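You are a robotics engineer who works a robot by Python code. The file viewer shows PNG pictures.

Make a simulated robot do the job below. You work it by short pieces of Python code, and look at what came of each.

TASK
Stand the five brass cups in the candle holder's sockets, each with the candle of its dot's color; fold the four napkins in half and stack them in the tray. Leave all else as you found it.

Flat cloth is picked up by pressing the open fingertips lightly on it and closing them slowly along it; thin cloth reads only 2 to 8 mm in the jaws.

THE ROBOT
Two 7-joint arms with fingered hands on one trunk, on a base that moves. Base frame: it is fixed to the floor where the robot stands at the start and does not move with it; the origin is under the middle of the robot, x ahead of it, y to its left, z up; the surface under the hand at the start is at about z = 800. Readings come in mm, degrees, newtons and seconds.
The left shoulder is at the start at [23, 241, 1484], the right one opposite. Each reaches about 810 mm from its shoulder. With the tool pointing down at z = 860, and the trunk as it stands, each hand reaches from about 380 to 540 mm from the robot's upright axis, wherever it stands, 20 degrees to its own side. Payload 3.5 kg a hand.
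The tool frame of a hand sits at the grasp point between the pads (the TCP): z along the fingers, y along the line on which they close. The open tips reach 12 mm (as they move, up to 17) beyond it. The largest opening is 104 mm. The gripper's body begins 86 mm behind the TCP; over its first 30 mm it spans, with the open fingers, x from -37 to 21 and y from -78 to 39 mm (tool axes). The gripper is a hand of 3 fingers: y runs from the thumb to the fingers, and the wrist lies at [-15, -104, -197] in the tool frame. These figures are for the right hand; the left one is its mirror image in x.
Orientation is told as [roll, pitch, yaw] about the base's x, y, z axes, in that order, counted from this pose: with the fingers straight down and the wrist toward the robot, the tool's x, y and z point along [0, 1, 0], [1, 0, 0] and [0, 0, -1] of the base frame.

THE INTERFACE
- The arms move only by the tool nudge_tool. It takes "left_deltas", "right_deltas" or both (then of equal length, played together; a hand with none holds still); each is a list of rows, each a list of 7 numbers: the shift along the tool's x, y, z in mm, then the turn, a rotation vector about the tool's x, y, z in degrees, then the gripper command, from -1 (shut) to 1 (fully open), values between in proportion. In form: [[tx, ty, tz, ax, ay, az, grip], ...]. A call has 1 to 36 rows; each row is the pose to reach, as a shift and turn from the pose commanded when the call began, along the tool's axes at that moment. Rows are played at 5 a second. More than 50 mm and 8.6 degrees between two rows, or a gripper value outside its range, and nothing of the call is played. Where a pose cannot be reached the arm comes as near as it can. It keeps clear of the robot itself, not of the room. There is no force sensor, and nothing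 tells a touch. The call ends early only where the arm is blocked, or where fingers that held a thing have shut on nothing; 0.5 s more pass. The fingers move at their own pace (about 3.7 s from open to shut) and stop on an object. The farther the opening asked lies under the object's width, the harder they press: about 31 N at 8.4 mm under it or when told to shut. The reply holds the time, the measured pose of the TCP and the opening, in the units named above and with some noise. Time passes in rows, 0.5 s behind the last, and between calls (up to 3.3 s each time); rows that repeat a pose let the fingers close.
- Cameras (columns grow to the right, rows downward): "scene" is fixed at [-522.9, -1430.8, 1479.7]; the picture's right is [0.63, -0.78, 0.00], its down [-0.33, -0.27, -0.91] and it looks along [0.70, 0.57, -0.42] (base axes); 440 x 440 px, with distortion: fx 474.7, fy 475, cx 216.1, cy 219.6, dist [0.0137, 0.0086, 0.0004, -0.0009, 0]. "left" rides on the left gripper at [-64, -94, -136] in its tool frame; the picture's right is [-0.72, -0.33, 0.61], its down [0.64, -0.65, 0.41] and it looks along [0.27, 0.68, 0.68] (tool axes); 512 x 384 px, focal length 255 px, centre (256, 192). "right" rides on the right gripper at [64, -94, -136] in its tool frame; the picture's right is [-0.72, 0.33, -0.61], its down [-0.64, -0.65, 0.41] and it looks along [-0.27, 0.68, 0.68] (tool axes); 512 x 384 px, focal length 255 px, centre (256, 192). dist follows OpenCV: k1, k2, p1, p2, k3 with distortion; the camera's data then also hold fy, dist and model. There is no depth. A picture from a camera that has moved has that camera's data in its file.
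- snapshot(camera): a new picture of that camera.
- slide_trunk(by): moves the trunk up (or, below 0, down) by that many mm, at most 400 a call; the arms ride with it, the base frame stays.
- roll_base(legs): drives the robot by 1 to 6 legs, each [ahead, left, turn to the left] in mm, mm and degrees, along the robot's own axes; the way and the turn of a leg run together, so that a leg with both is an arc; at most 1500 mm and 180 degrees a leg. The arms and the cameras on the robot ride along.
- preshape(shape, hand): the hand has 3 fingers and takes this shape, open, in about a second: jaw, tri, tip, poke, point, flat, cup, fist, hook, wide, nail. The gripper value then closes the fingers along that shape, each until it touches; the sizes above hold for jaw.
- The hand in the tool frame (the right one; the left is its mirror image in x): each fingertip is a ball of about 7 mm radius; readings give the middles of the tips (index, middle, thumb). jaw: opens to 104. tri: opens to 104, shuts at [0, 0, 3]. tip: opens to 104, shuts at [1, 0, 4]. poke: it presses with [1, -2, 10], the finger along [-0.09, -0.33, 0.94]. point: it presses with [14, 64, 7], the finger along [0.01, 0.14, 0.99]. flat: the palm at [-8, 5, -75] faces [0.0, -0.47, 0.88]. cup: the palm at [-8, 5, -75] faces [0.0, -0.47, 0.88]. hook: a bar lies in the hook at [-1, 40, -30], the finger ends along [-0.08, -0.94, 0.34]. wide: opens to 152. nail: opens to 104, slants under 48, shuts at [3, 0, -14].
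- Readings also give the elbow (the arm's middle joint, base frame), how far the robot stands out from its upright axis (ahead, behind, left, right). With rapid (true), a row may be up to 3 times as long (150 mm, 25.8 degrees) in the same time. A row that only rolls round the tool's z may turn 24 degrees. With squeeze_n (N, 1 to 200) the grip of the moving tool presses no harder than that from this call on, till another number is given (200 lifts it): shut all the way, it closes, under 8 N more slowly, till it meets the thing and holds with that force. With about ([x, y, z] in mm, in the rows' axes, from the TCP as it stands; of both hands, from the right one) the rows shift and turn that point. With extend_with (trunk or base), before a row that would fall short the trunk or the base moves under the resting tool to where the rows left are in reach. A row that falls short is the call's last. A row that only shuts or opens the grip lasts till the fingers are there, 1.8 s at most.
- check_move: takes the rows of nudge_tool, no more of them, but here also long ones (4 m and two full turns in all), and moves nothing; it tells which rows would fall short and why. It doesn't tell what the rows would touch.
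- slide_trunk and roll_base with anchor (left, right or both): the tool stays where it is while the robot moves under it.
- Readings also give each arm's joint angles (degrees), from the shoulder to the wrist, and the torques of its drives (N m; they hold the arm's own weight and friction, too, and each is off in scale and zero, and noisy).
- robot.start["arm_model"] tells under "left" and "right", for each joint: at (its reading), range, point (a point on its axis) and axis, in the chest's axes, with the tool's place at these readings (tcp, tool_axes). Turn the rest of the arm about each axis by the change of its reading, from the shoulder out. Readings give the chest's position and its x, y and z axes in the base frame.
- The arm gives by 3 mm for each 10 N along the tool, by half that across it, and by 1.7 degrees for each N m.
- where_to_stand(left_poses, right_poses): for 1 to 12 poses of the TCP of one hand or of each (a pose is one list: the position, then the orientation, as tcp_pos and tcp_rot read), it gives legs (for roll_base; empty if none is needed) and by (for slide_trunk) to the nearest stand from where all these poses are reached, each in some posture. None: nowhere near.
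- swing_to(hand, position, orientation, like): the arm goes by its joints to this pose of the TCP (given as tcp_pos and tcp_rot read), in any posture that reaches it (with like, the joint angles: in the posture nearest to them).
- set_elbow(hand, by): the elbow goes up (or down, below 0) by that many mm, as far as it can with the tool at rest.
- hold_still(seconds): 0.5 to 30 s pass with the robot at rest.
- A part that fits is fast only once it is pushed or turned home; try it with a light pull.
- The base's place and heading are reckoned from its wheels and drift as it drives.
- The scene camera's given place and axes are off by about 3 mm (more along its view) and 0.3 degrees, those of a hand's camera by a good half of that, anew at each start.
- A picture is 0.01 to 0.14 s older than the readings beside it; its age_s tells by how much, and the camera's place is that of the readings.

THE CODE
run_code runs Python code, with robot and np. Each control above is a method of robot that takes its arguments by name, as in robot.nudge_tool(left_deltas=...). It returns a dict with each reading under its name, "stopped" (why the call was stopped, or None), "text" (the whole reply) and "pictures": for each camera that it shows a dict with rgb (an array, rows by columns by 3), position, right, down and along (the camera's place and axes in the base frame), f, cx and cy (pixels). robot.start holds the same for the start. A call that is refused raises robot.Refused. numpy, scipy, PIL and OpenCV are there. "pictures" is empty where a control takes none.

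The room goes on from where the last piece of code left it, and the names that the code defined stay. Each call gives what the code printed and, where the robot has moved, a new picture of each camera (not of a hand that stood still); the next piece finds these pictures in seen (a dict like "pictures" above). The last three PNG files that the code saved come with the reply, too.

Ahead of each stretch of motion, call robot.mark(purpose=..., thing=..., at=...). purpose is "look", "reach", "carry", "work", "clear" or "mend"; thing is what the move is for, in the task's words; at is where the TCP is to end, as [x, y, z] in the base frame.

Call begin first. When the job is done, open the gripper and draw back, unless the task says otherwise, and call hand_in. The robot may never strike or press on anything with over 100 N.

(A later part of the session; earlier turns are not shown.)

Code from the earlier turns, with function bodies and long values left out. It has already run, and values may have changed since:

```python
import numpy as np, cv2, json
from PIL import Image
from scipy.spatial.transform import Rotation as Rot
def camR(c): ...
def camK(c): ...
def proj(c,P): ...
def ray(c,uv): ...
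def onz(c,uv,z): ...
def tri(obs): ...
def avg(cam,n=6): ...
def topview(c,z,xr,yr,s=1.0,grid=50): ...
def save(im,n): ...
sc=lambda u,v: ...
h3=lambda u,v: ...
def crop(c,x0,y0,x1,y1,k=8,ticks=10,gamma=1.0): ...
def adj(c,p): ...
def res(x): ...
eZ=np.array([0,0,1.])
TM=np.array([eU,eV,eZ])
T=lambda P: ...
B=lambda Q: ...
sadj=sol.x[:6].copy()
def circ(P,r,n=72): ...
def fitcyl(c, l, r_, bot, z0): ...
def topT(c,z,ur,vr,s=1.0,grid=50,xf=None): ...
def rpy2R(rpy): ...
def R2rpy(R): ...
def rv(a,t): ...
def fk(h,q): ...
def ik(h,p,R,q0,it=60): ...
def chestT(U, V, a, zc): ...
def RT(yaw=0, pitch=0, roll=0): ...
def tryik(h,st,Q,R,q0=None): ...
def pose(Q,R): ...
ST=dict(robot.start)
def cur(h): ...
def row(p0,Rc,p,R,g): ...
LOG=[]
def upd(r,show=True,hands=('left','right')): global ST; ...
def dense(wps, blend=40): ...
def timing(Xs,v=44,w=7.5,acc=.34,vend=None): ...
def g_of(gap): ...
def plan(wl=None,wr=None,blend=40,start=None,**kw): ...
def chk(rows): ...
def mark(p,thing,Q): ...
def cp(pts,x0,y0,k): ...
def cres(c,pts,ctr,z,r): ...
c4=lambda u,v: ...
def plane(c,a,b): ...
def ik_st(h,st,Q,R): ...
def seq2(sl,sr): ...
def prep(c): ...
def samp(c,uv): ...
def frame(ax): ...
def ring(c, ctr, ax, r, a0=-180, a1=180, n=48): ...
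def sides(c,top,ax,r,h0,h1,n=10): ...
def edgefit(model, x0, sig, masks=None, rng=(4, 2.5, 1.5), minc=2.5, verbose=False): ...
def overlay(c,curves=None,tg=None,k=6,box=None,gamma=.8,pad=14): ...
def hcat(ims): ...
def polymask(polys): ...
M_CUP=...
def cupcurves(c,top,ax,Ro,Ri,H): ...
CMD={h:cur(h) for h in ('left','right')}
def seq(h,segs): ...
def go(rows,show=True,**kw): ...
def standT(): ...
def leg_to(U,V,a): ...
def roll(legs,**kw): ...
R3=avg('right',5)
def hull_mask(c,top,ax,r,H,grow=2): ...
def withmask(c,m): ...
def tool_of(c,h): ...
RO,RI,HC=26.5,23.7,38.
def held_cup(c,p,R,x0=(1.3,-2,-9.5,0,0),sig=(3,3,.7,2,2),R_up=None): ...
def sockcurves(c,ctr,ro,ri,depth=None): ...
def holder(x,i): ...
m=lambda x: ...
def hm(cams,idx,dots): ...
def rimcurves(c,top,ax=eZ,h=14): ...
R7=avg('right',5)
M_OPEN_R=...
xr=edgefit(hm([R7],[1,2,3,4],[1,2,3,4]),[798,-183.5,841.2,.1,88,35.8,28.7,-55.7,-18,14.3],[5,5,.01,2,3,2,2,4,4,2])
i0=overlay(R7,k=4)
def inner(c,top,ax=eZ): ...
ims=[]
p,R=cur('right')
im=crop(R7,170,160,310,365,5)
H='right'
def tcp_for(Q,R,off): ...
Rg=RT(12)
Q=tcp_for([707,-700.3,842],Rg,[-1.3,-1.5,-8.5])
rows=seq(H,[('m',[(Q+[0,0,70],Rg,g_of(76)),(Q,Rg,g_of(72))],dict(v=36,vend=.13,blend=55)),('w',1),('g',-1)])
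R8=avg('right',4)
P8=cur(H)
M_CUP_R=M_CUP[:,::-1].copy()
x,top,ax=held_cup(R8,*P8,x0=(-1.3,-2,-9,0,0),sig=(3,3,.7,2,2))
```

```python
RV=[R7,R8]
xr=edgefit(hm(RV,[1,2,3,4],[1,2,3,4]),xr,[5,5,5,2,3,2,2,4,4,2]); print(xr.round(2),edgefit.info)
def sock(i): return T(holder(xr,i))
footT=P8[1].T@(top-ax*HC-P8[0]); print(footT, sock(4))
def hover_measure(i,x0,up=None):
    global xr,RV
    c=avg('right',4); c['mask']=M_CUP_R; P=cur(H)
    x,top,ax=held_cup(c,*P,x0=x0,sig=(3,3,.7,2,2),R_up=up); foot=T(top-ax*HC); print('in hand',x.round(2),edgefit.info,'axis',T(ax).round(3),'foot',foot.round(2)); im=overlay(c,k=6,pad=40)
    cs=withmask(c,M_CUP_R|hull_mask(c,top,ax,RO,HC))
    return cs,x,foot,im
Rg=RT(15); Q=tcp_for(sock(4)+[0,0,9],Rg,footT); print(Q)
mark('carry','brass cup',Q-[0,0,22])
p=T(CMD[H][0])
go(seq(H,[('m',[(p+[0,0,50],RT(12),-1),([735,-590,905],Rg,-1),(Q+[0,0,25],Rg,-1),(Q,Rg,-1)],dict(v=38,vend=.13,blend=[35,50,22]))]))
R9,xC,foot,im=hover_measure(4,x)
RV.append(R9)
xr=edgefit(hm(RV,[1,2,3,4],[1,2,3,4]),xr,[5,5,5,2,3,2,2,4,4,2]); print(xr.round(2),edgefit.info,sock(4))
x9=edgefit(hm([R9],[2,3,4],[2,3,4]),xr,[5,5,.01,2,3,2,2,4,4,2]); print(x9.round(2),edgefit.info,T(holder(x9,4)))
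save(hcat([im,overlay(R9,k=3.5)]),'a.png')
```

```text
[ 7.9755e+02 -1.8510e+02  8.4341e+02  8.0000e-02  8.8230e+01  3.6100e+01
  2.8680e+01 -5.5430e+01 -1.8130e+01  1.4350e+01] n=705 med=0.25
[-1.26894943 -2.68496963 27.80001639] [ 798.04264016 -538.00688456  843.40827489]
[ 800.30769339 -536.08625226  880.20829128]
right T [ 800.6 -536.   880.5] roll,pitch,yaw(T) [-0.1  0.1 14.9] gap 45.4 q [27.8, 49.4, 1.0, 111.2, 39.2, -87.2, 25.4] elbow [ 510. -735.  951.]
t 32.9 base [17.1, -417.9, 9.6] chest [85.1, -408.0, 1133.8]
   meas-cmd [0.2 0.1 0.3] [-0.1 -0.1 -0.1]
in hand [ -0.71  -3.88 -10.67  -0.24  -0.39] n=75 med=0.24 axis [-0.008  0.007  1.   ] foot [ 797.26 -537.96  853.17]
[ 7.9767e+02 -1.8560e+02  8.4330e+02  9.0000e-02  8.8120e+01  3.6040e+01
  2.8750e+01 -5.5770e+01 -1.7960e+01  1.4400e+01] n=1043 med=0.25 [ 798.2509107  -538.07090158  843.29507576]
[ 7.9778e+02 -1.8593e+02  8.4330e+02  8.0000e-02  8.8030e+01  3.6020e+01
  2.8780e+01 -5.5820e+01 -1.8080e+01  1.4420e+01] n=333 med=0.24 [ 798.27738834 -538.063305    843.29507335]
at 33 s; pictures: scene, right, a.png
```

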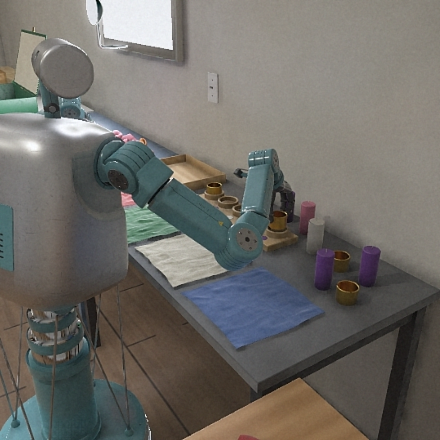

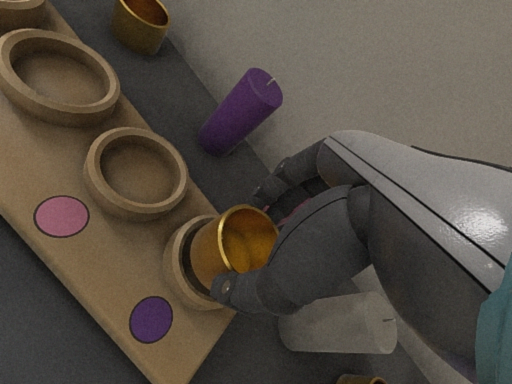

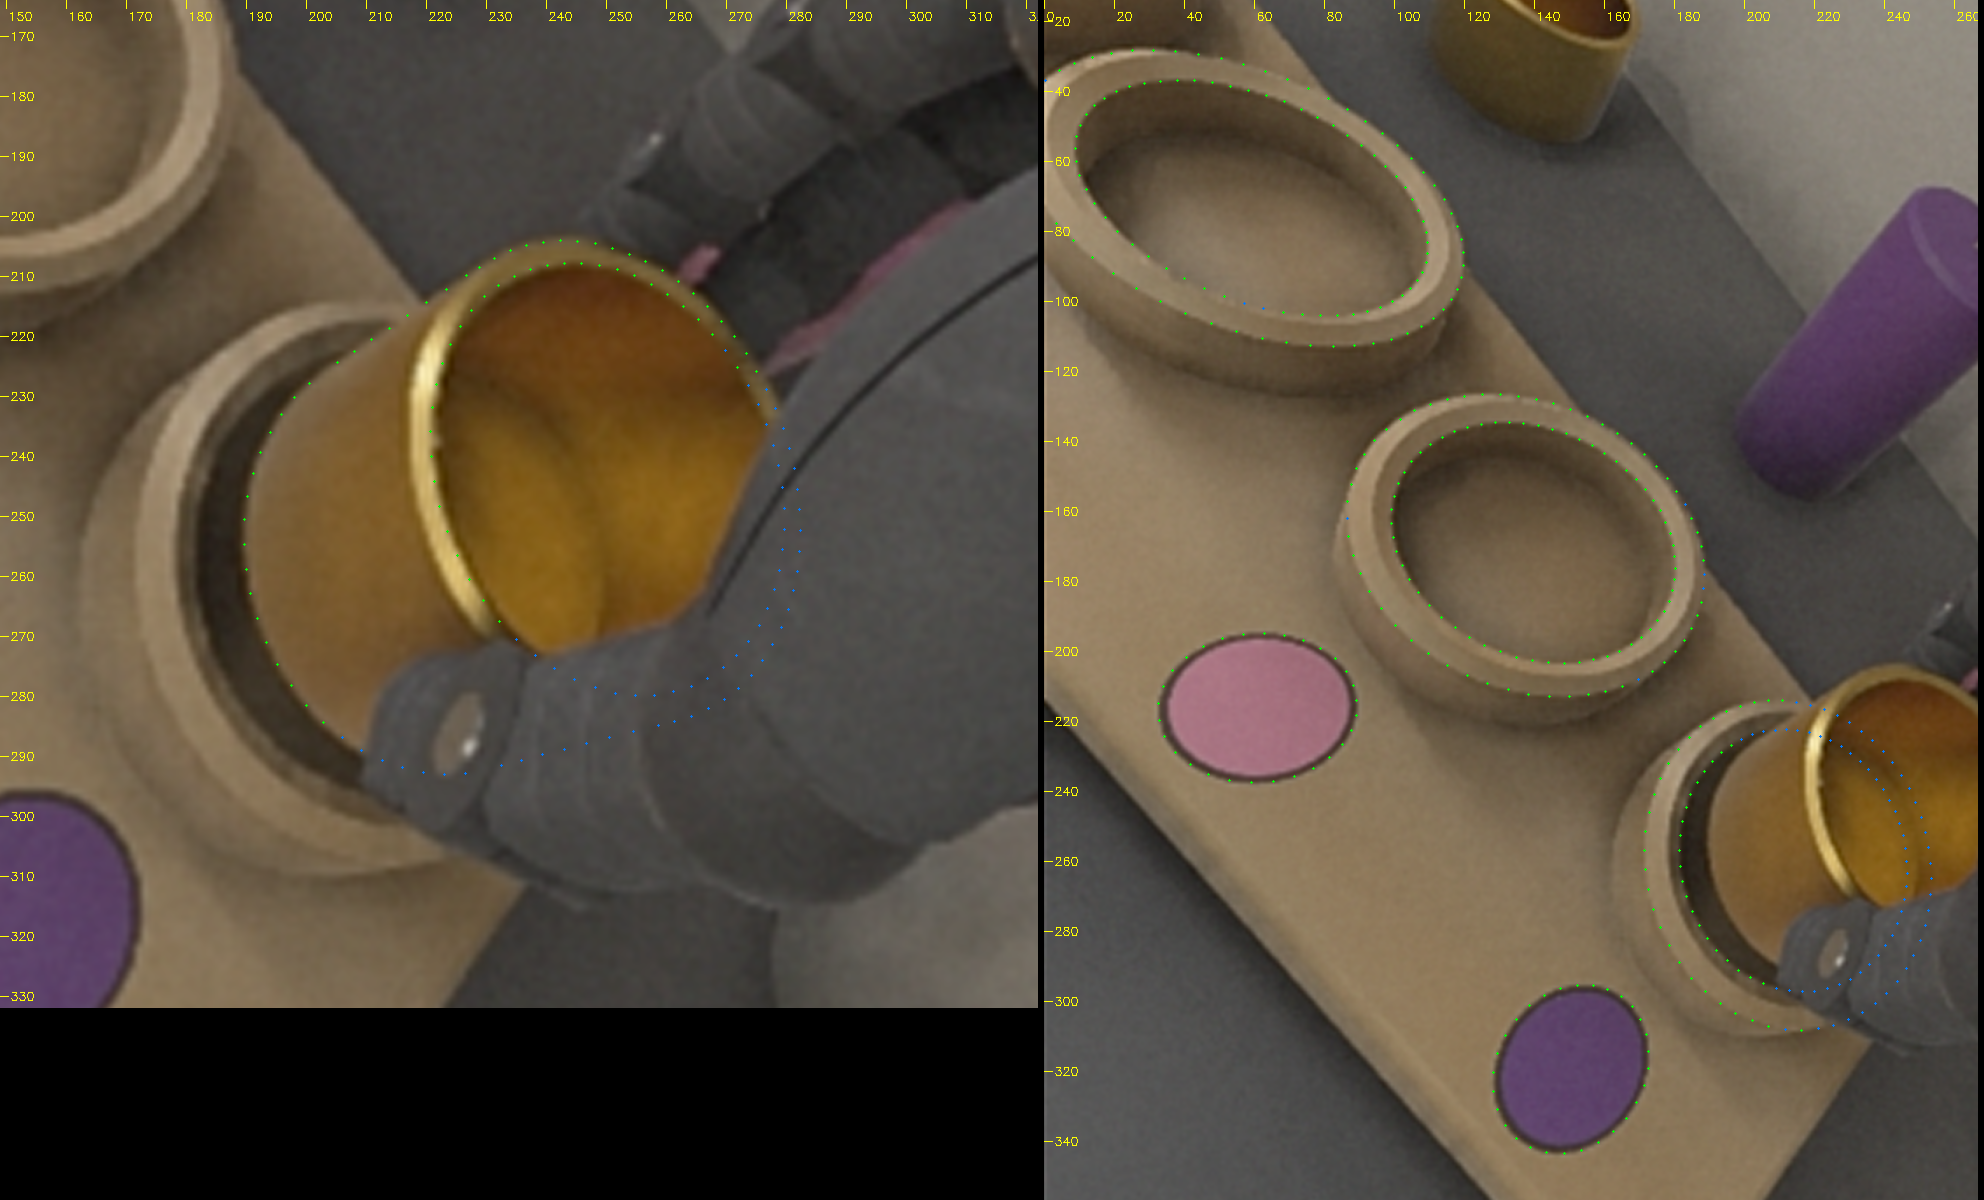

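```python
def insert(foot,tgt,thing,v=9):
    Q=T(CMD[H][0])+(np.array(tgt)-foot); mark('carry',thing,Q)
    go(seq(H,[('m',[(Q,CMD[H][1],-1)],dict(v=v,acc=.5,vend=.25))]))
    return T(cur(H)[0]-CMD[H][0])
d=insert(foot,sock(4)+[-.2,0,-13.5],'brass cup')
print(ST['right_joint torques'],LOG[-2]['right_joint torques'])
if d[2]<3:
    Q0=T(CMD[H][0]); Rg=CMD[H][1]; RE=RT(-4)
    QE=tcp_for([736.5,-878,843.5],RE,[-1.3,-2,-10])
    mark('reach','brass cup',QE)
    go(seq(H,[('g',g_of(68)),('m',[(Q0+[0,0,60],Rg,g_of(74)),([770,-620,955],RT(10),g_of(76)),(QE+[0,10,120],RE,g_of(76)),(QE+[0,0,75],RE,g_of(76))],dict(blend=[40,60,35]))]))
    R10=avg('right',4); save(crop(R10,60,120,330,384,4,20),'a.png')
```

```text
right T [ 801.2 -536.4  859.4] roll,pitch,yaw(T) [-0.1  0.3 14.9] gap 45.2 q [25.1, 48.4, 0.8, 110.1, 37.4, -83.8, 25.0] elbow [ 502. -735.  943.]
t 34.2 base [17.0, -417.9, 9.6] chest [84.6, -407.8, 1133.9]
   meas-cmd [ 0.1 -0.2  2.6] [-0.  -0.3 -0.1]
[6.48, 7.49, 4.29, 2.77, -0.26, 0.53, -0.06] [8.04, 8.56, 5.41, 4.08, -0.29, 0.86, 0.0]
right T [ 738.  -877.5  908. ] roll,pitch,yaw(T) [ 0.1 -0.  -4. ] gap 77.0 q [-0.8, 48.2, 65.6, 93.9, 47.2, -92.3, -11.0] elbow [ 418. -796.  950.]
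t 38.2 base [17.0, -417.9, 9.6] chest [84.9, -408.0, 1133.9]
   meas-cmd [-0.6 -0.7 -0.5] [ 0.1 -0.  -0. ]
at 38 s; pictures: scene, right, a.png
```

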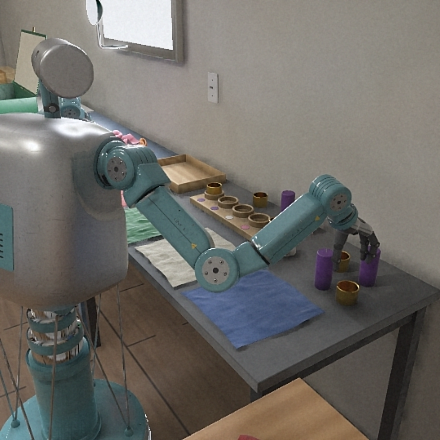

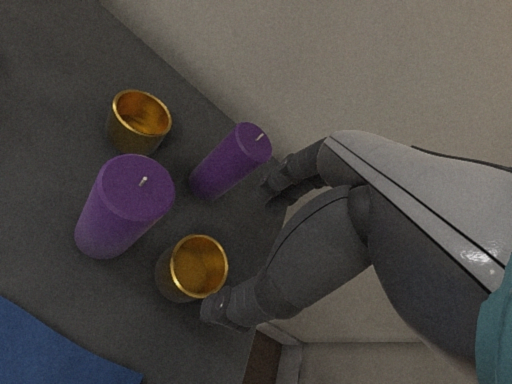

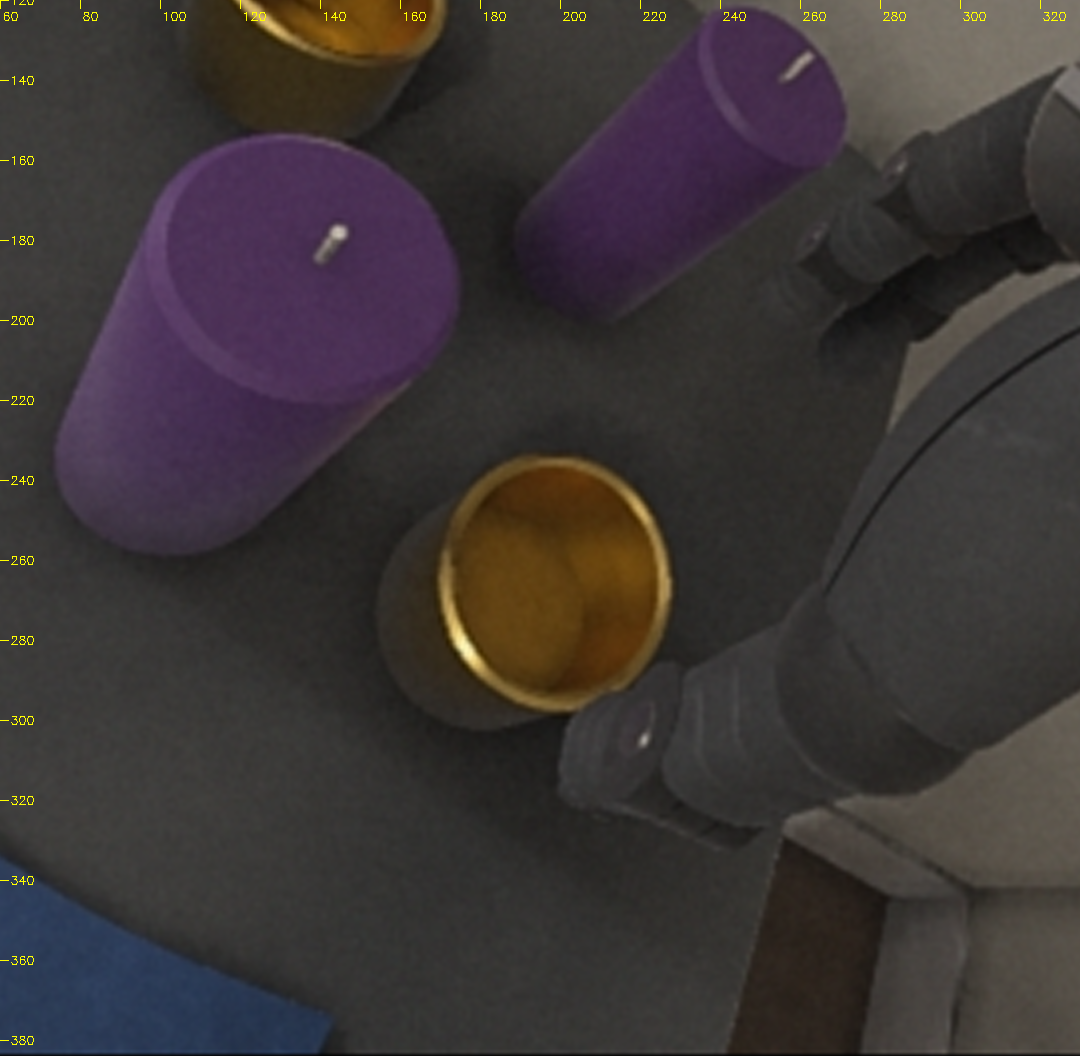

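```python
M_76=polymask([[(512,170),(362,128),(327,132),(248,188),(262,215),(285,205),(268,255),(230,286),(205,295),(198,315),(205,325),(245,335),(295,312),(365,268),(460,384),(512,384)]])
R10['mask']=M_76; ZC=843.7
ims=[]; CUP={}
for n,Q in {'E':[736.5,-878],'D':[833,-760]}.items():
    x=edgefit(lambda x:inner(R10,B(x)),[*Q,ZC],[5,5,.01]); print(n,x.round(1),edgefit.info); ims.append(overlay(R10,k=5)); CUP[n]=x
def candlecurves(c,foot,ax,r,Hc,top=True,h0=4,h1=None):
    tp=foot+ax*Hc
    cs=[(c,ring(c,foot+ax*.7,ax,r,-70,70,24))]+[(c,s) for s in sides(c,tp,ax,r,h0,Hc-4 if h1 is None else h1,16)]
    if top: cs.append((c,ring(c,tp-ax*1.,ax,r-.7,105,255,24)))
    return cs
ZTR=ZC-38
CAN={}
for n,Q in {'purp2':[730,-802],'purp3':[839,-853]}.items():
    x=edgefit(lambda x:candlecurves(R10,B([x[0],x[1],ZTR]),eZ,x[2],x[3]),[*Q,21.5,97],[5,5,2,4]); print(n,x.round(1),edgefit.info); ims.append(overlay(R10,k=5)); CAN[n]=x
save(hcat(ims),'a.png')
```

```text
E [ 736.8 -878.6  843.7] n=54 med=0.28
D [ 834.4 -760.2  843.7] n=59 med=0.25
purp2 [ 732.3 -802.6   22.1   96.9] n=80 med=0.19
purp3 [ 840.  -854.2   22.3   96.4] n=78 med=0.21
at 38 s; pictures: none, as the robot has not moved
```

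```python
_n=[0]
def save(im,n=None):
    _n[0]+=1; Image.fromarray(im).save('v%04d.png'%_n[0])
save(hcat(ims))
RE=RT(-4); QE=tcp_for(CUP['E'],RE,[-1.2,-2.8,-10.2])
mark('reach','brass cup',QE)
go(seq(H,[('m',[(QE+[0,0,35],RE,g_of(74)),(QE,RE,g_of(70))],dict(v=32,vend=.13)),('w',1),('g',-1)]),squeeze_n=12)
gap=ST['right_finger_gap']
if 42<gap<52:
    footT=np.array([-1.0,-3.4,27.5]); Rg=RT(20); Q=tcp_for(sock(3)+[0,0,9],Rg,footT)
    mark('carry','brass cup',Q-[0,0,21])
    go(seq(H,[('m',[(QE+[0,0,130],RE,-1),([750,-640,960],RT(8),-1),(Q+[0,0,55],Rg,-1),(Q,Rg,-1)],dict(vend=.13,blend=[30,60,32]))]))
    R11,xE,foot,im=hover_measure(3,[-1,-3.5,-10.4,0,0])
    R11['mask']|=hull_mask(R11,sock(4)@TM+[0,0,27],eZ,RO,27)
    x9=edgefit(hm([R11],[1,2,3],[1,2,3]),xr,[5,5,.01,2,3,2,2,4,4,2]); print(x9.round(2),edgefit.info,T(holder(x9,3)),sock(3))
    save(hcat([im,overlay(R11,k=3.5)]))
```

```text
right T [ 739.4 -877.2  833.7] roll,pitch,yaw(T) [ 0.1  0.1 -4.1] gap 45.8 q [-1.5, 41.0, 61.8, 90.5, 44.5, -82.3, -15.3] elbow [ 400. -776.  921.]
t 41.6 base [17.0, -417.9, 9.6] chest [84.9, -407.9, 1133.9]
   meas-cmd [-0.2  0.4  0.2] [ 0.1 -0.1 -0.1]
right T [ 801.7 -448.1  880.1] roll,pitch,yaw(T) [ 0.1  0.1 20.1] gap 45.5 q [41.8, 44.8, -16.8, 108.1, 36.2, -87.6, 30.2] elbow [ 546. -691.  955.]
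t 45.7 base [17.1, -417.9, 9.6] chest [85.1, -408.0, 1133.9]
   meas-cmd [ 0.7 -0.2  0.3] [ 0.1 -0.1  0.1]
in hand [ -1.22  -4.79 -10.67  -0.34   1.06] n=76 med=0.23 axis [-0.    -0.022  1.   ] foot [ 797.62 -450.05  852.77]
[ 7.9734e+02 -1.8653e+02  8.4330e+02  1.2000e-01  8.7850e+01  3.5960e+01
  2.8700e+01 -5.5770e+01 -1.7870e+01  1.3010e+01] n=350 med=0.23 [ 797.89311036 -450.06084538  843.29506605] [ 798.10586965 -449.95227096  843.29507576]
at 46 s; pictures: scene, right, v0002.png
```

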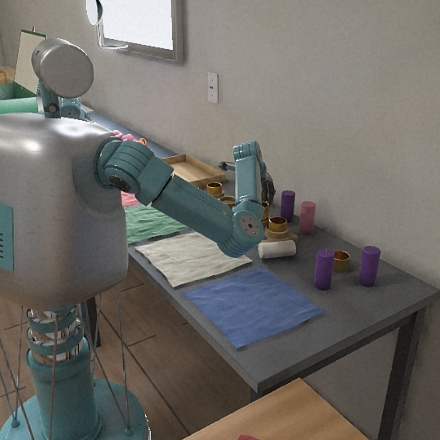

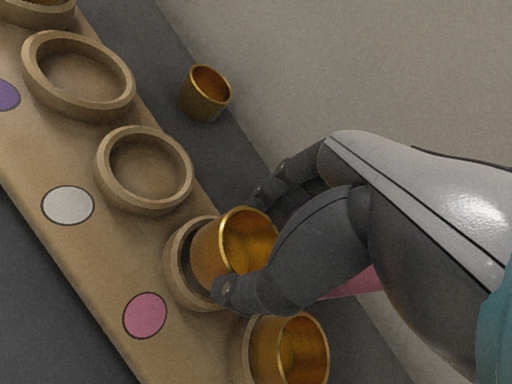

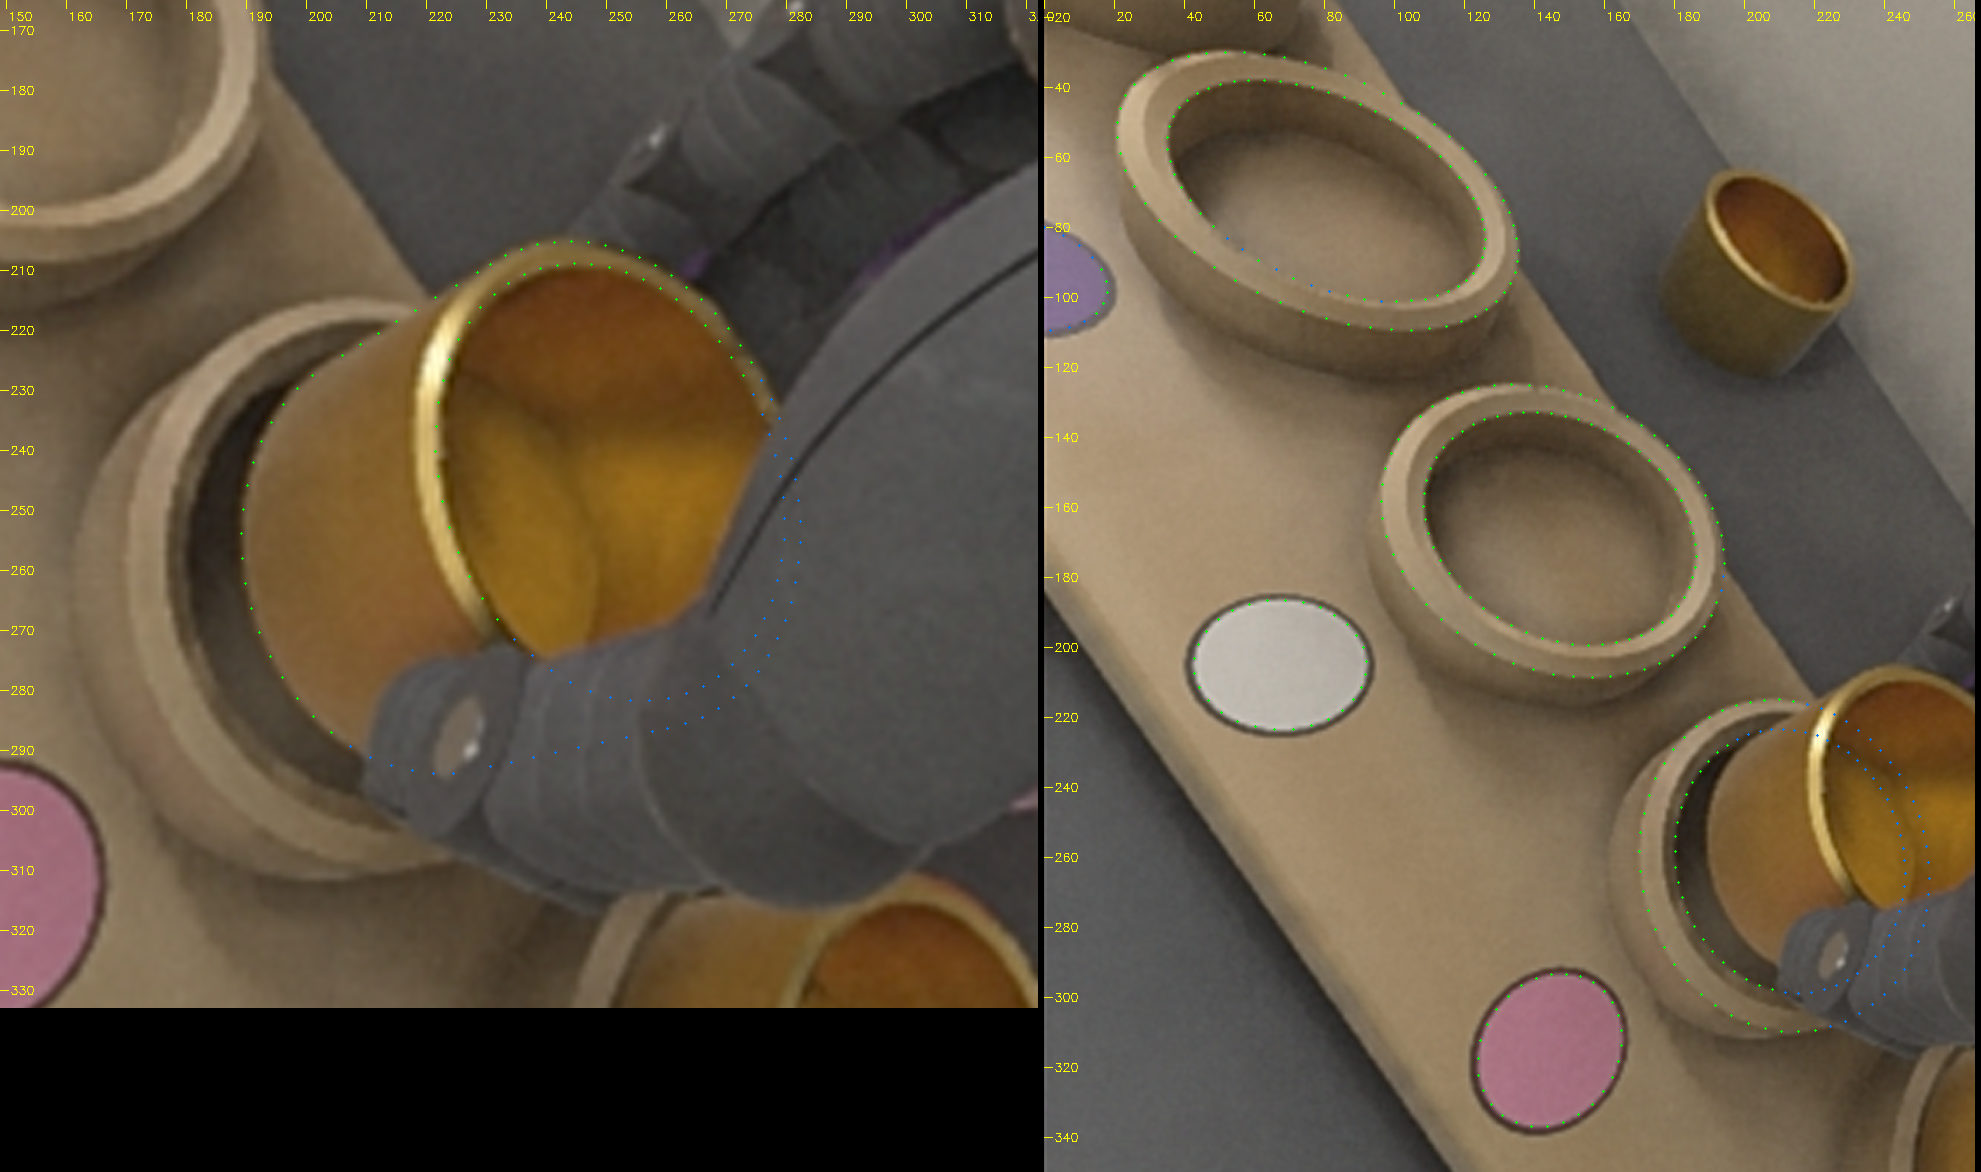

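```python
S11=adj(avg('scene',6),sadj)
im=R10['rgb'].copy(); im=(255*(im/255.)**.6).astype(np.uint8)
for z in (805,902):
    for u in proj(R10,circ(B([841,-653,z]),22)): cv2.circle(im,(int(u[0]),int(u[1])),1,(0,255,0),-1)
print(proj(R10,B([841,-653,805])),proj(R10,B([841,-653,902])),proj(R10,B([720,-620,826])))
save(hcat([cv2.resize(im,None,fx=1.7,fy=1.7),cv2.resize((255*(R9['rgb']/255.)**.6).astype(np.uint8),None,fx=1.7,fy=1.7)]))
save(crop(S11,240,180,390,300,8))
for l in LOG[-7:]: print(l['t'],T(l['right_tcp_pos']).round(),l['right_joint angles'],l['stopped'])
x=edgefit(lambda x:candlecurves(R9,B([x[0],x[1],ZTR]),eZ,22.1,96.7),[841,-654],[5,5]); print('white at t=33',x.round(1),edgefit.info)
```

```text
[[35.69546059 55.69149816]] [[ 39.31795614 -52.01898289]] [[-216.32022909   55.5847498 ]]
26.1 [ 684. -594.  988.] [7.8, 58.6, 39.5, 132.7, 69.0, -101.9, 20.0] None
30.2 [ 708. -699.  834.] [-10.4, 36.0, 46.3, 120.4, 47.3, -83.0, 1.0] None
32.9 [ 801. -536.  880.] [27.8, 49.4, 1.0, 111.2, 39.2, -87.2, 25.4] None
34.2 [ 801. -536.  859.] [25.1, 48.4, 0.8, 110.1, 37.4, -83.8, 25.0] None
38.2 [ 738. -878.  908.] [-0.8, 48.2, 65.6, 93.9, 47.2, -92.3, -11.0] None
41.6 [ 739. -877.  834.] [-1.5, 41.0, 61.8, 90.5, 44.5, -82.3, -15.3] None
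45.7 [ 802. -448.  880.] [41.8, 44.8, -16.8, 108.1, 36.2, -87.6, 30.2] None
white at t=33 [ 840.6 -655.7] n=56 med=0.27
at 46 s; pictures: v0003.png, v0004.png
```

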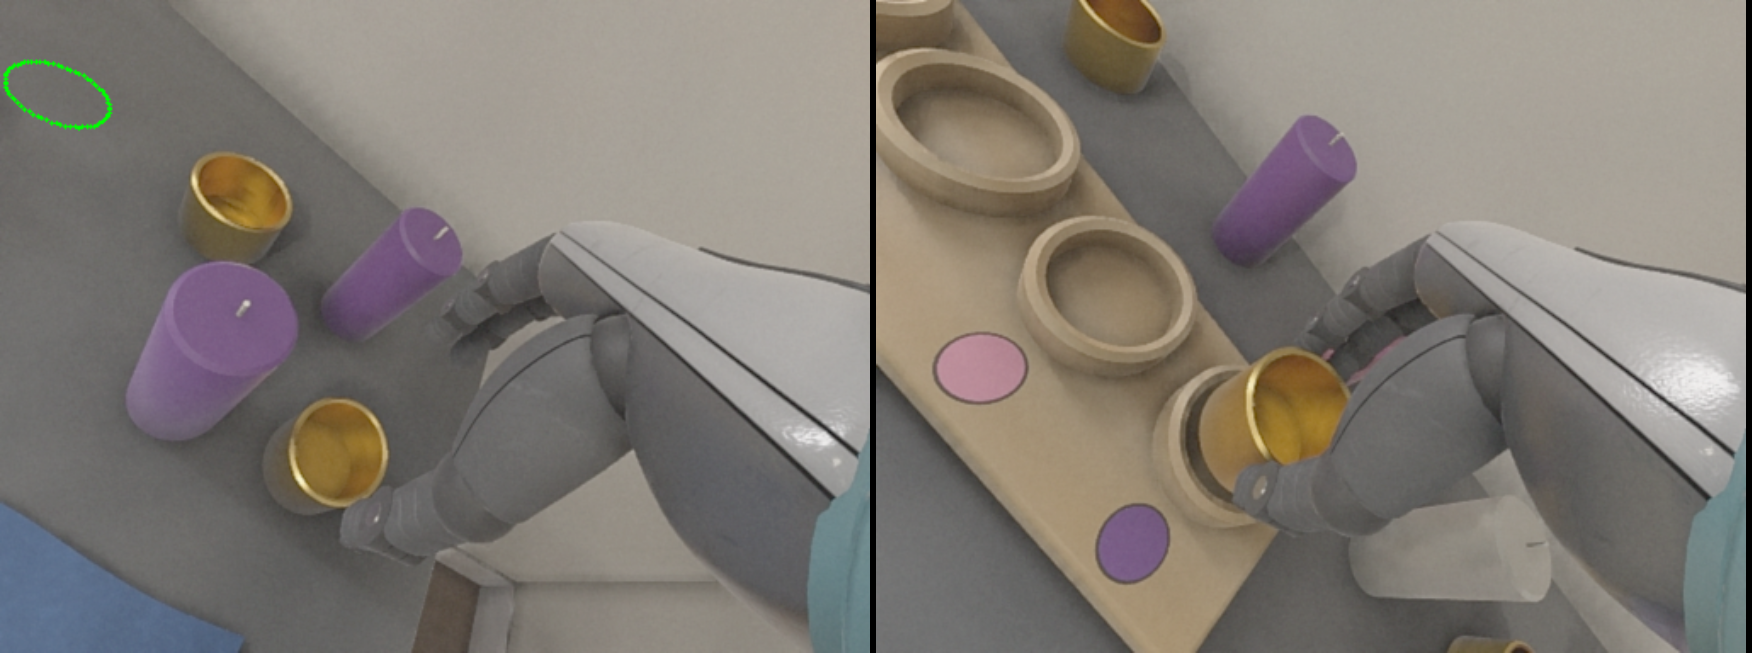

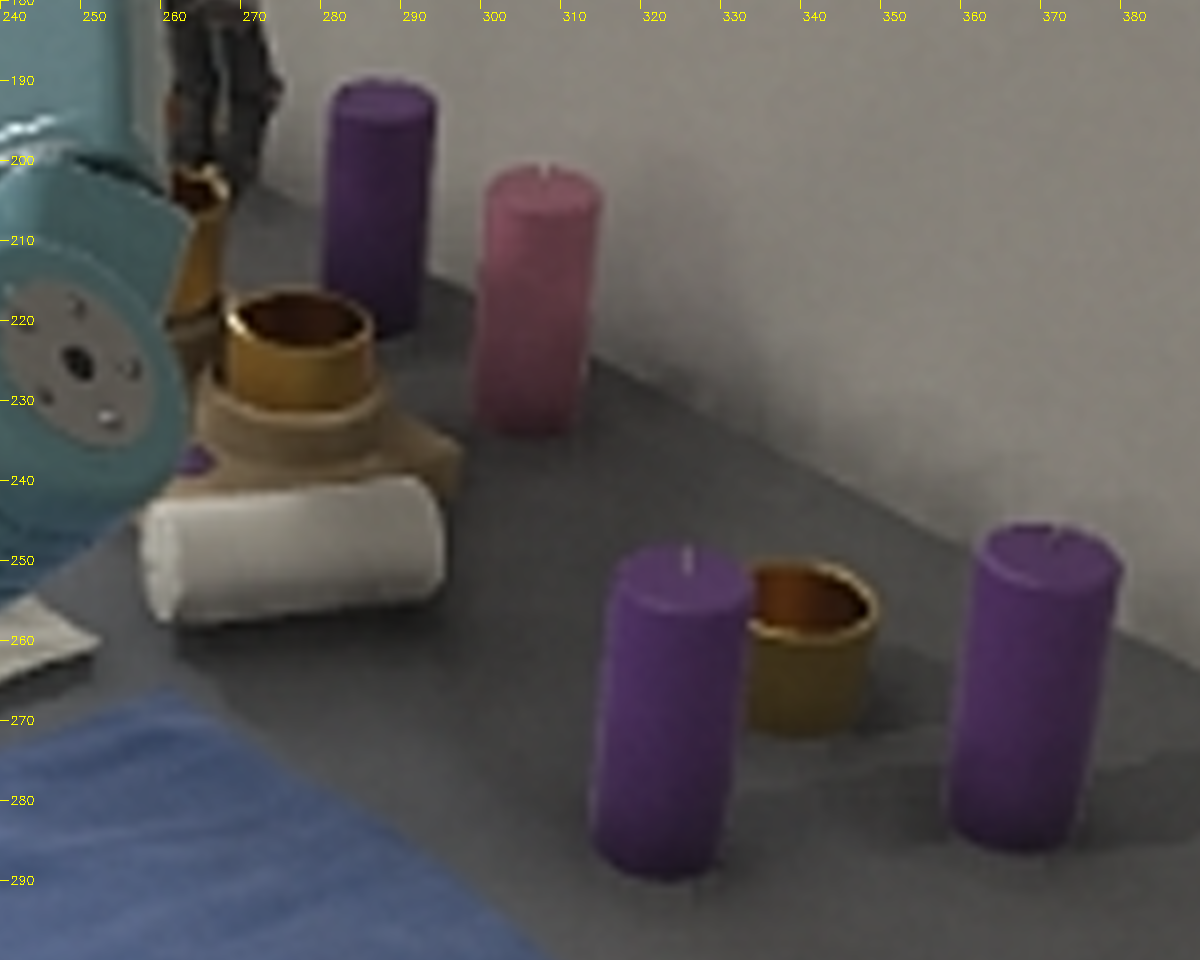

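```python
X,Rs=dense([(B([801.1,-536.2,856.8]),RT(15),0),(B([801.1,-536.2,916.8]),RT(15),0),(B([770,-620,955]),RT(10),0),(B([738.6,-866.8,953.5]),RT(-4),0),(B([738.6,-876.8,908.5]),RT(-4),0)],[40,60,35])
box=np.array([[x,y,z] for x in np.linspace(-28,24,6) for y in np.linspace(-68,74,12) for z in (-129,-60,-20,17)])
for x in timing([X])[0]:
    R=(Rs*Rot.from_rotvec(np.radians(x[3:6]))).as_matrix(); P=T(x[:3]+box@R.T)
    dr=np.maximum(np.hypot(P[:,0]-841,P[:,1]+655.5)-22,0); dz=np.maximum(P[:,2]-912,0)
    print(T(x[:3]).round(),'gap to candle (hand box)',np.hypot(dr,dz).min().round())
```

```text
[ 801. -536.  865.] gap to candle (hand box) 76.0
[ 801. -537.  887.] gap to candle (hand box) 75.0
[ 796. -551.  919.] gap to candle (hand box) 63.0
[ 783. -586.  939.] gap to candle (hand box) 32.0
[ 772. -626.  950.] gap to candle (hand box) 21.0
[ 764. -667.  955.] gap to candle (hand box) 26.0
[ 759. -710.  954.] gap to candle (hand box) 26.0
[ 753. -752.  954.] gap to candle (hand box) 55.0
[ 748. -795.  954.] gap to candle (hand box) 98.0
[ 742. -837.  953.] gap to candle (hand box) 143.0
[ 739. -867.  937.] gap to candle (hand box) 173.0
[ 739. -875.  916.] gap to candle (hand box) 181.0
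[ 739. -877.  908.] gap to candle (hand box) 182.0
at 46 s; pictures: none, as the robot has not moved
```

```python
d=insert(foot,[798.0,-450.0,831.3],'brass cup')
if d[2]<3:
    Q0=T(CMD[H][0]); Rg=CMD[H][1]; RD=RT(-12)
    QD=tcp_for(CUP['D'],RD,[-1.2,-3,-10.2])
    mark('reach','brass cup',QD)
    go(seq(H,[('g',g_of(68)),('m',[(Q0+[0,0,105],Rg,g_of(74)),([805,-640,965],RT(0),g_of(76)),(QD+[0,0,110],RD,g_of(76)),(QD,RD,g_of(72))],dict(blend=[55,60,55],vend=.1))]))
    R12=avg('right',3); R12['mask']=M_76
    x=edgefit(lambda x:inner(R12,B(x)),CUP['D'],[5,5,.01]); print(x.round(1),edgefit.info,CUP['D'])
```

```text
right T [ 801.9 -447.7  859.4] roll,pitch,yaw(T) [ 0.1  0.1 20.1] gap 45.4 q [39.4, 44.3, -17.2, 107.1, 34.7, -84.5, 30.1] elbow [ 539. -693.  948.]
t 47.4 base [17.0, -417.9, 9.6] chest [84.9, -407.9, 1133.9]
   meas-cmd [0.6 0.1 1.1] [ 0.1 -0.1  0.1]
right T [ 837.9 -759.3  833.7] roll,pitch,yaw(T) [  0.1  -0.1 -11.9] gap 72.5 q [11.1, 51.8, 26.5, 89.4, 35.6, -75.4, 20.6] elbow [ 465. -775.  953.]
t 52.3 base [17.0, -417.9, 9.6] chest [85.0, -407.9, 1133.7]
   meas-cmd [0.4 0.4 0.2] [0.1 0.1 0.1]
[ 834.1 -759.2  843.7] n=33 med=0.29 [ 834.35716789 -760.1958501   843.70035743]
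at 52 s; pictures: scene, right
```

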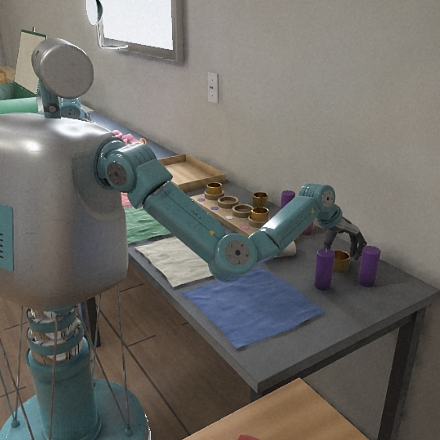

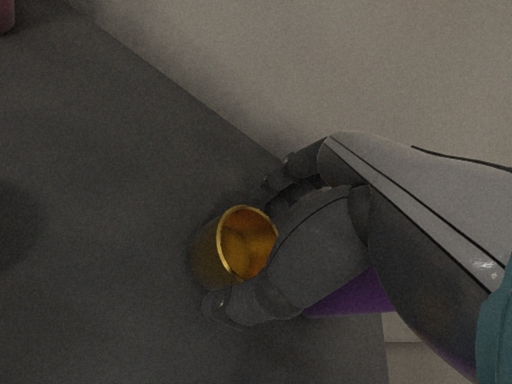

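```python
go(seq(H,[('g',-1)]),squeeze_n=12)
gap=ST['right_finger_gap']
if 42<gap<52:
    footT=np.array([-1.0,-3.8,27.5]); Rg=RT(25); Q=tcp_for(sock(2)+[0,0,9],Rg,footT)
    mark('carry','brass cup',Q-[0,0,21])
    go(seq(H,[('m',[(QD+[0,0,125],RD,-1),([795,-580,965],RT(5),-1),(Q+[0,0,70],Rg,-1),(Q,Rg,-1)],dict(vend=.13,blend=[55,60,40]))]))
    R13,xD,foot,im=hover_measure(2,[-1,-4,-10.5,0,0])
    R13['mask']|=hull_mask(R13,sock(3)@TM+[0,0,27],eZ,RO,27)|hull_mask(R13,sock(0)@TM+[0,0,27],eZ,RO,27)
    x9=edgefit(hm([R13],[0,1,2],[1,2]),xr,[5,5,.01,2,3,2,2,4,4,2]); print(x9.round(2),edgefit.info,T(holder(x9,2)),sock(2))
    save(hcat([im,overlay(R13,k=3.5)]))
```

```text
right T [ 837.8 -759.4  834. ] roll,pitch,yaw(T) [  0.1  -0.1 -11.9] gap 45.8 q [11.1, 51.8, 26.6, 89.4, 35.6, -75.5, 20.6] elbow [ 465. -775.  953.]
t 54.1 base [17.0, -417.9, 9.6] chest [84.9, -407.9, 1133.7]
   meas-cmd [0.3 0.2 0.5] [0.1 0.1 0.1]
right T [ 801.5 -359.3  879.7] roll,pitch,yaw(T) [-0.2 -0.  24.8] gap 44.5 q [52.6, 34.3, -28.0, 100.9, 30.9, -88.6, 30.8] elbow [ 572. -624.  954.]
t 58.3 base [17.0, -417.9, 9.6] chest [85.1, -407.9, 1133.7]
   meas-cmd [ 0.5  0.  -0.1] [-0.2 -0.1 -0.2]
in hand [ -0.4   -5.5  -10.37  -0.9    0.14] n=74 med=0.25 axis [-0.015 -0.006  1.   ] foot [ 797.17 -361.71  852.08]
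[ 7.9702e+02 -1.8666e+02  8.4330e+02  1.2000e-01  8.7770e+01  3.5870e+01
  2.8710e+01 -5.5650e+01 -1.7980e+01  1.4380e+01] n=279 med=0.19 [ 797.39316659 -362.19747878  843.2950672 ] [ 797.9608286  -361.83364034  843.29507576]
at 58 s; pictures: scene, right, v0005.png
```

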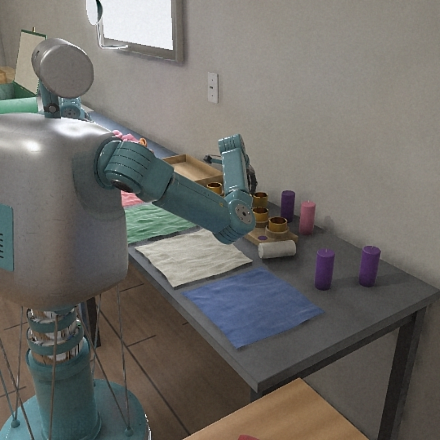

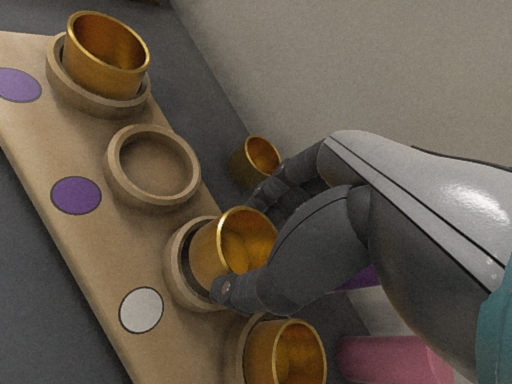

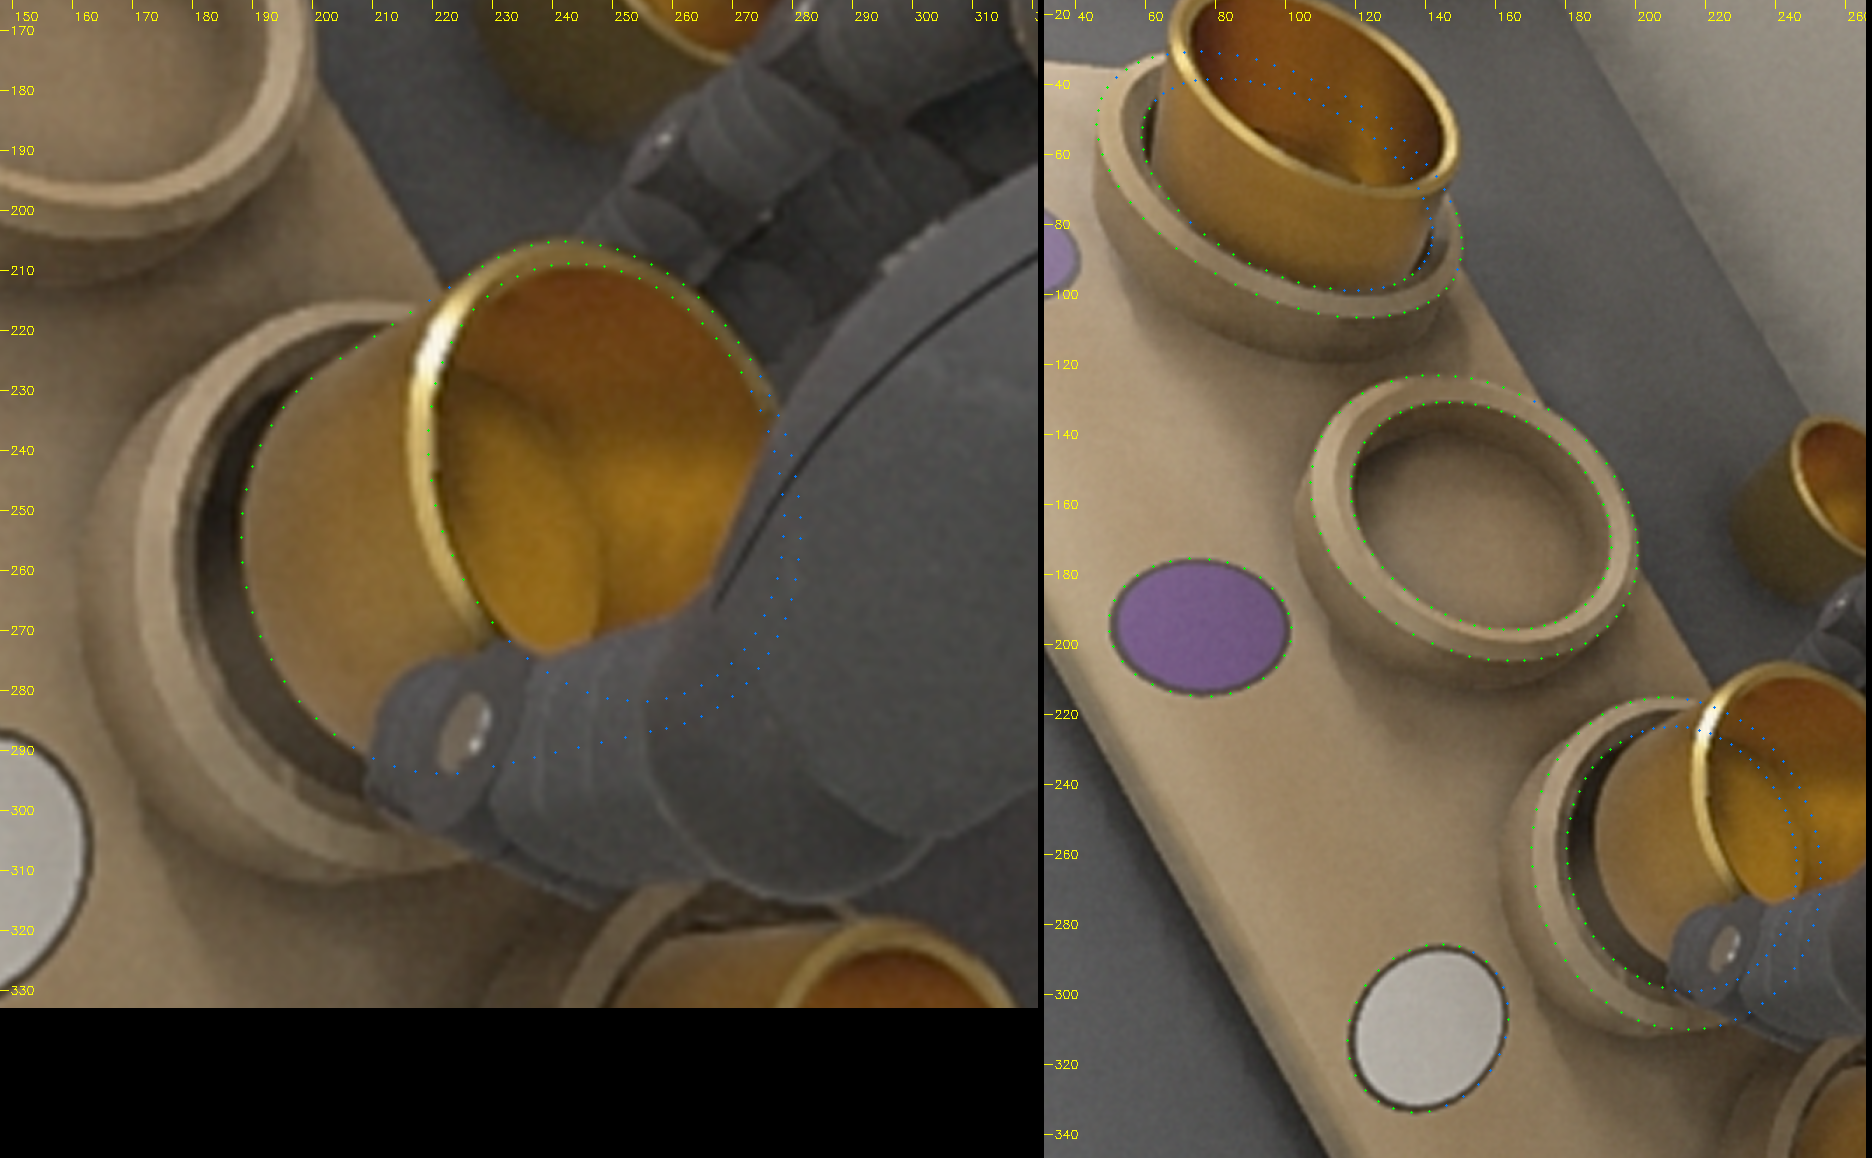

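```python
R13b=withmask(R13,M_CUP_R|polymask([[(245,195),(285,160),(330,135),(330,200),(280,215)]]))
xb=edgefit(lambda x:inner(R11,B(x))+inner(R7,B(x)),[921,-297,ZC],[5,5,.01]); print('cupB',xb.round(1),edgefit.info); CUP['B']=xb; ims=[overlay(R11,k=5)]
RC,HCAN=22.1,96.7
x=edgefit(lambda x:candlecurves(R9,B([x[0],x[1],ZTR]),eZ,RC,HCAN)+candlecurves(R7,B([x[0],x[1],ZTR]),eZ,RC,HCAN),[917,-447],[5,5]); print('purp1',x.round(1),edgefit.info); CAN['purp1']=x; ims.append(overlay(R9,k=5))
x=edgefit(lambda x:candlecurves(R8,B([x[0],x[1],ZTR]),eZ,RC,HCAN)+candlecurves(R13,B([x[0],x[1],ZTR]),eZ,RC,HCAN),[909,-551],[5,5]); print('pink',x.round(1),edgefit.info); CAN['pink']=x; ims.append(overlay(R8,k=5))
x=edgefit(lambda x:inner(R13,B(x)),[797.3,-186,870],[.7,.7,5]); print('cupA',x.round(1),edgefit.info); ims.append(overlay(R13,k=5))
save(hcat(ims))
print('back edge',[T(onz(R13,uv,ZTR)).round(1) for uv in [(172,0),(248,130)]])
save(topT(R13,ZTR,(850,1000),(-350,0),3))
GP=np.array([-1.2,-3,3.3])
RB=RT(68,0,-18); QB=tcp_for(CUP['B']-[0,0,12.5],RB,GP); print(QB)
p0,Rc=CMD[H]
print(robot.check_move(right_deltas=[row(p0,Rc,B(QB+[-8,0,70]),RB,0),row(p0,Rc,B(QB),RB,0)])['text'])
```

```text
cupB [ 919.6 -297.8  843.7] n=120 med=0.28
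purp1 [ 916.6 -447.1] n=159 med=0.29
pink [ 906.7 -550. ] n=82 med=0.47
cupA [ 797.3 -186.   870. ] n=0 med=-1.00
back edge [array([972.7, -29.9, 805.7]), array([ 967.5, -248.4,  805.7])]
[ 918.75695142 -294.20592576  833.96774633]
every row is in reach
right fingertips at the last pose, as now bent (base frame): [[802.0, -533.0, 829.0], [814.0, -544.0, 834.0], [766.0, -585.0, 832.0]]
at 58 s; pictures: scene, v0006.png, v0007.png
```

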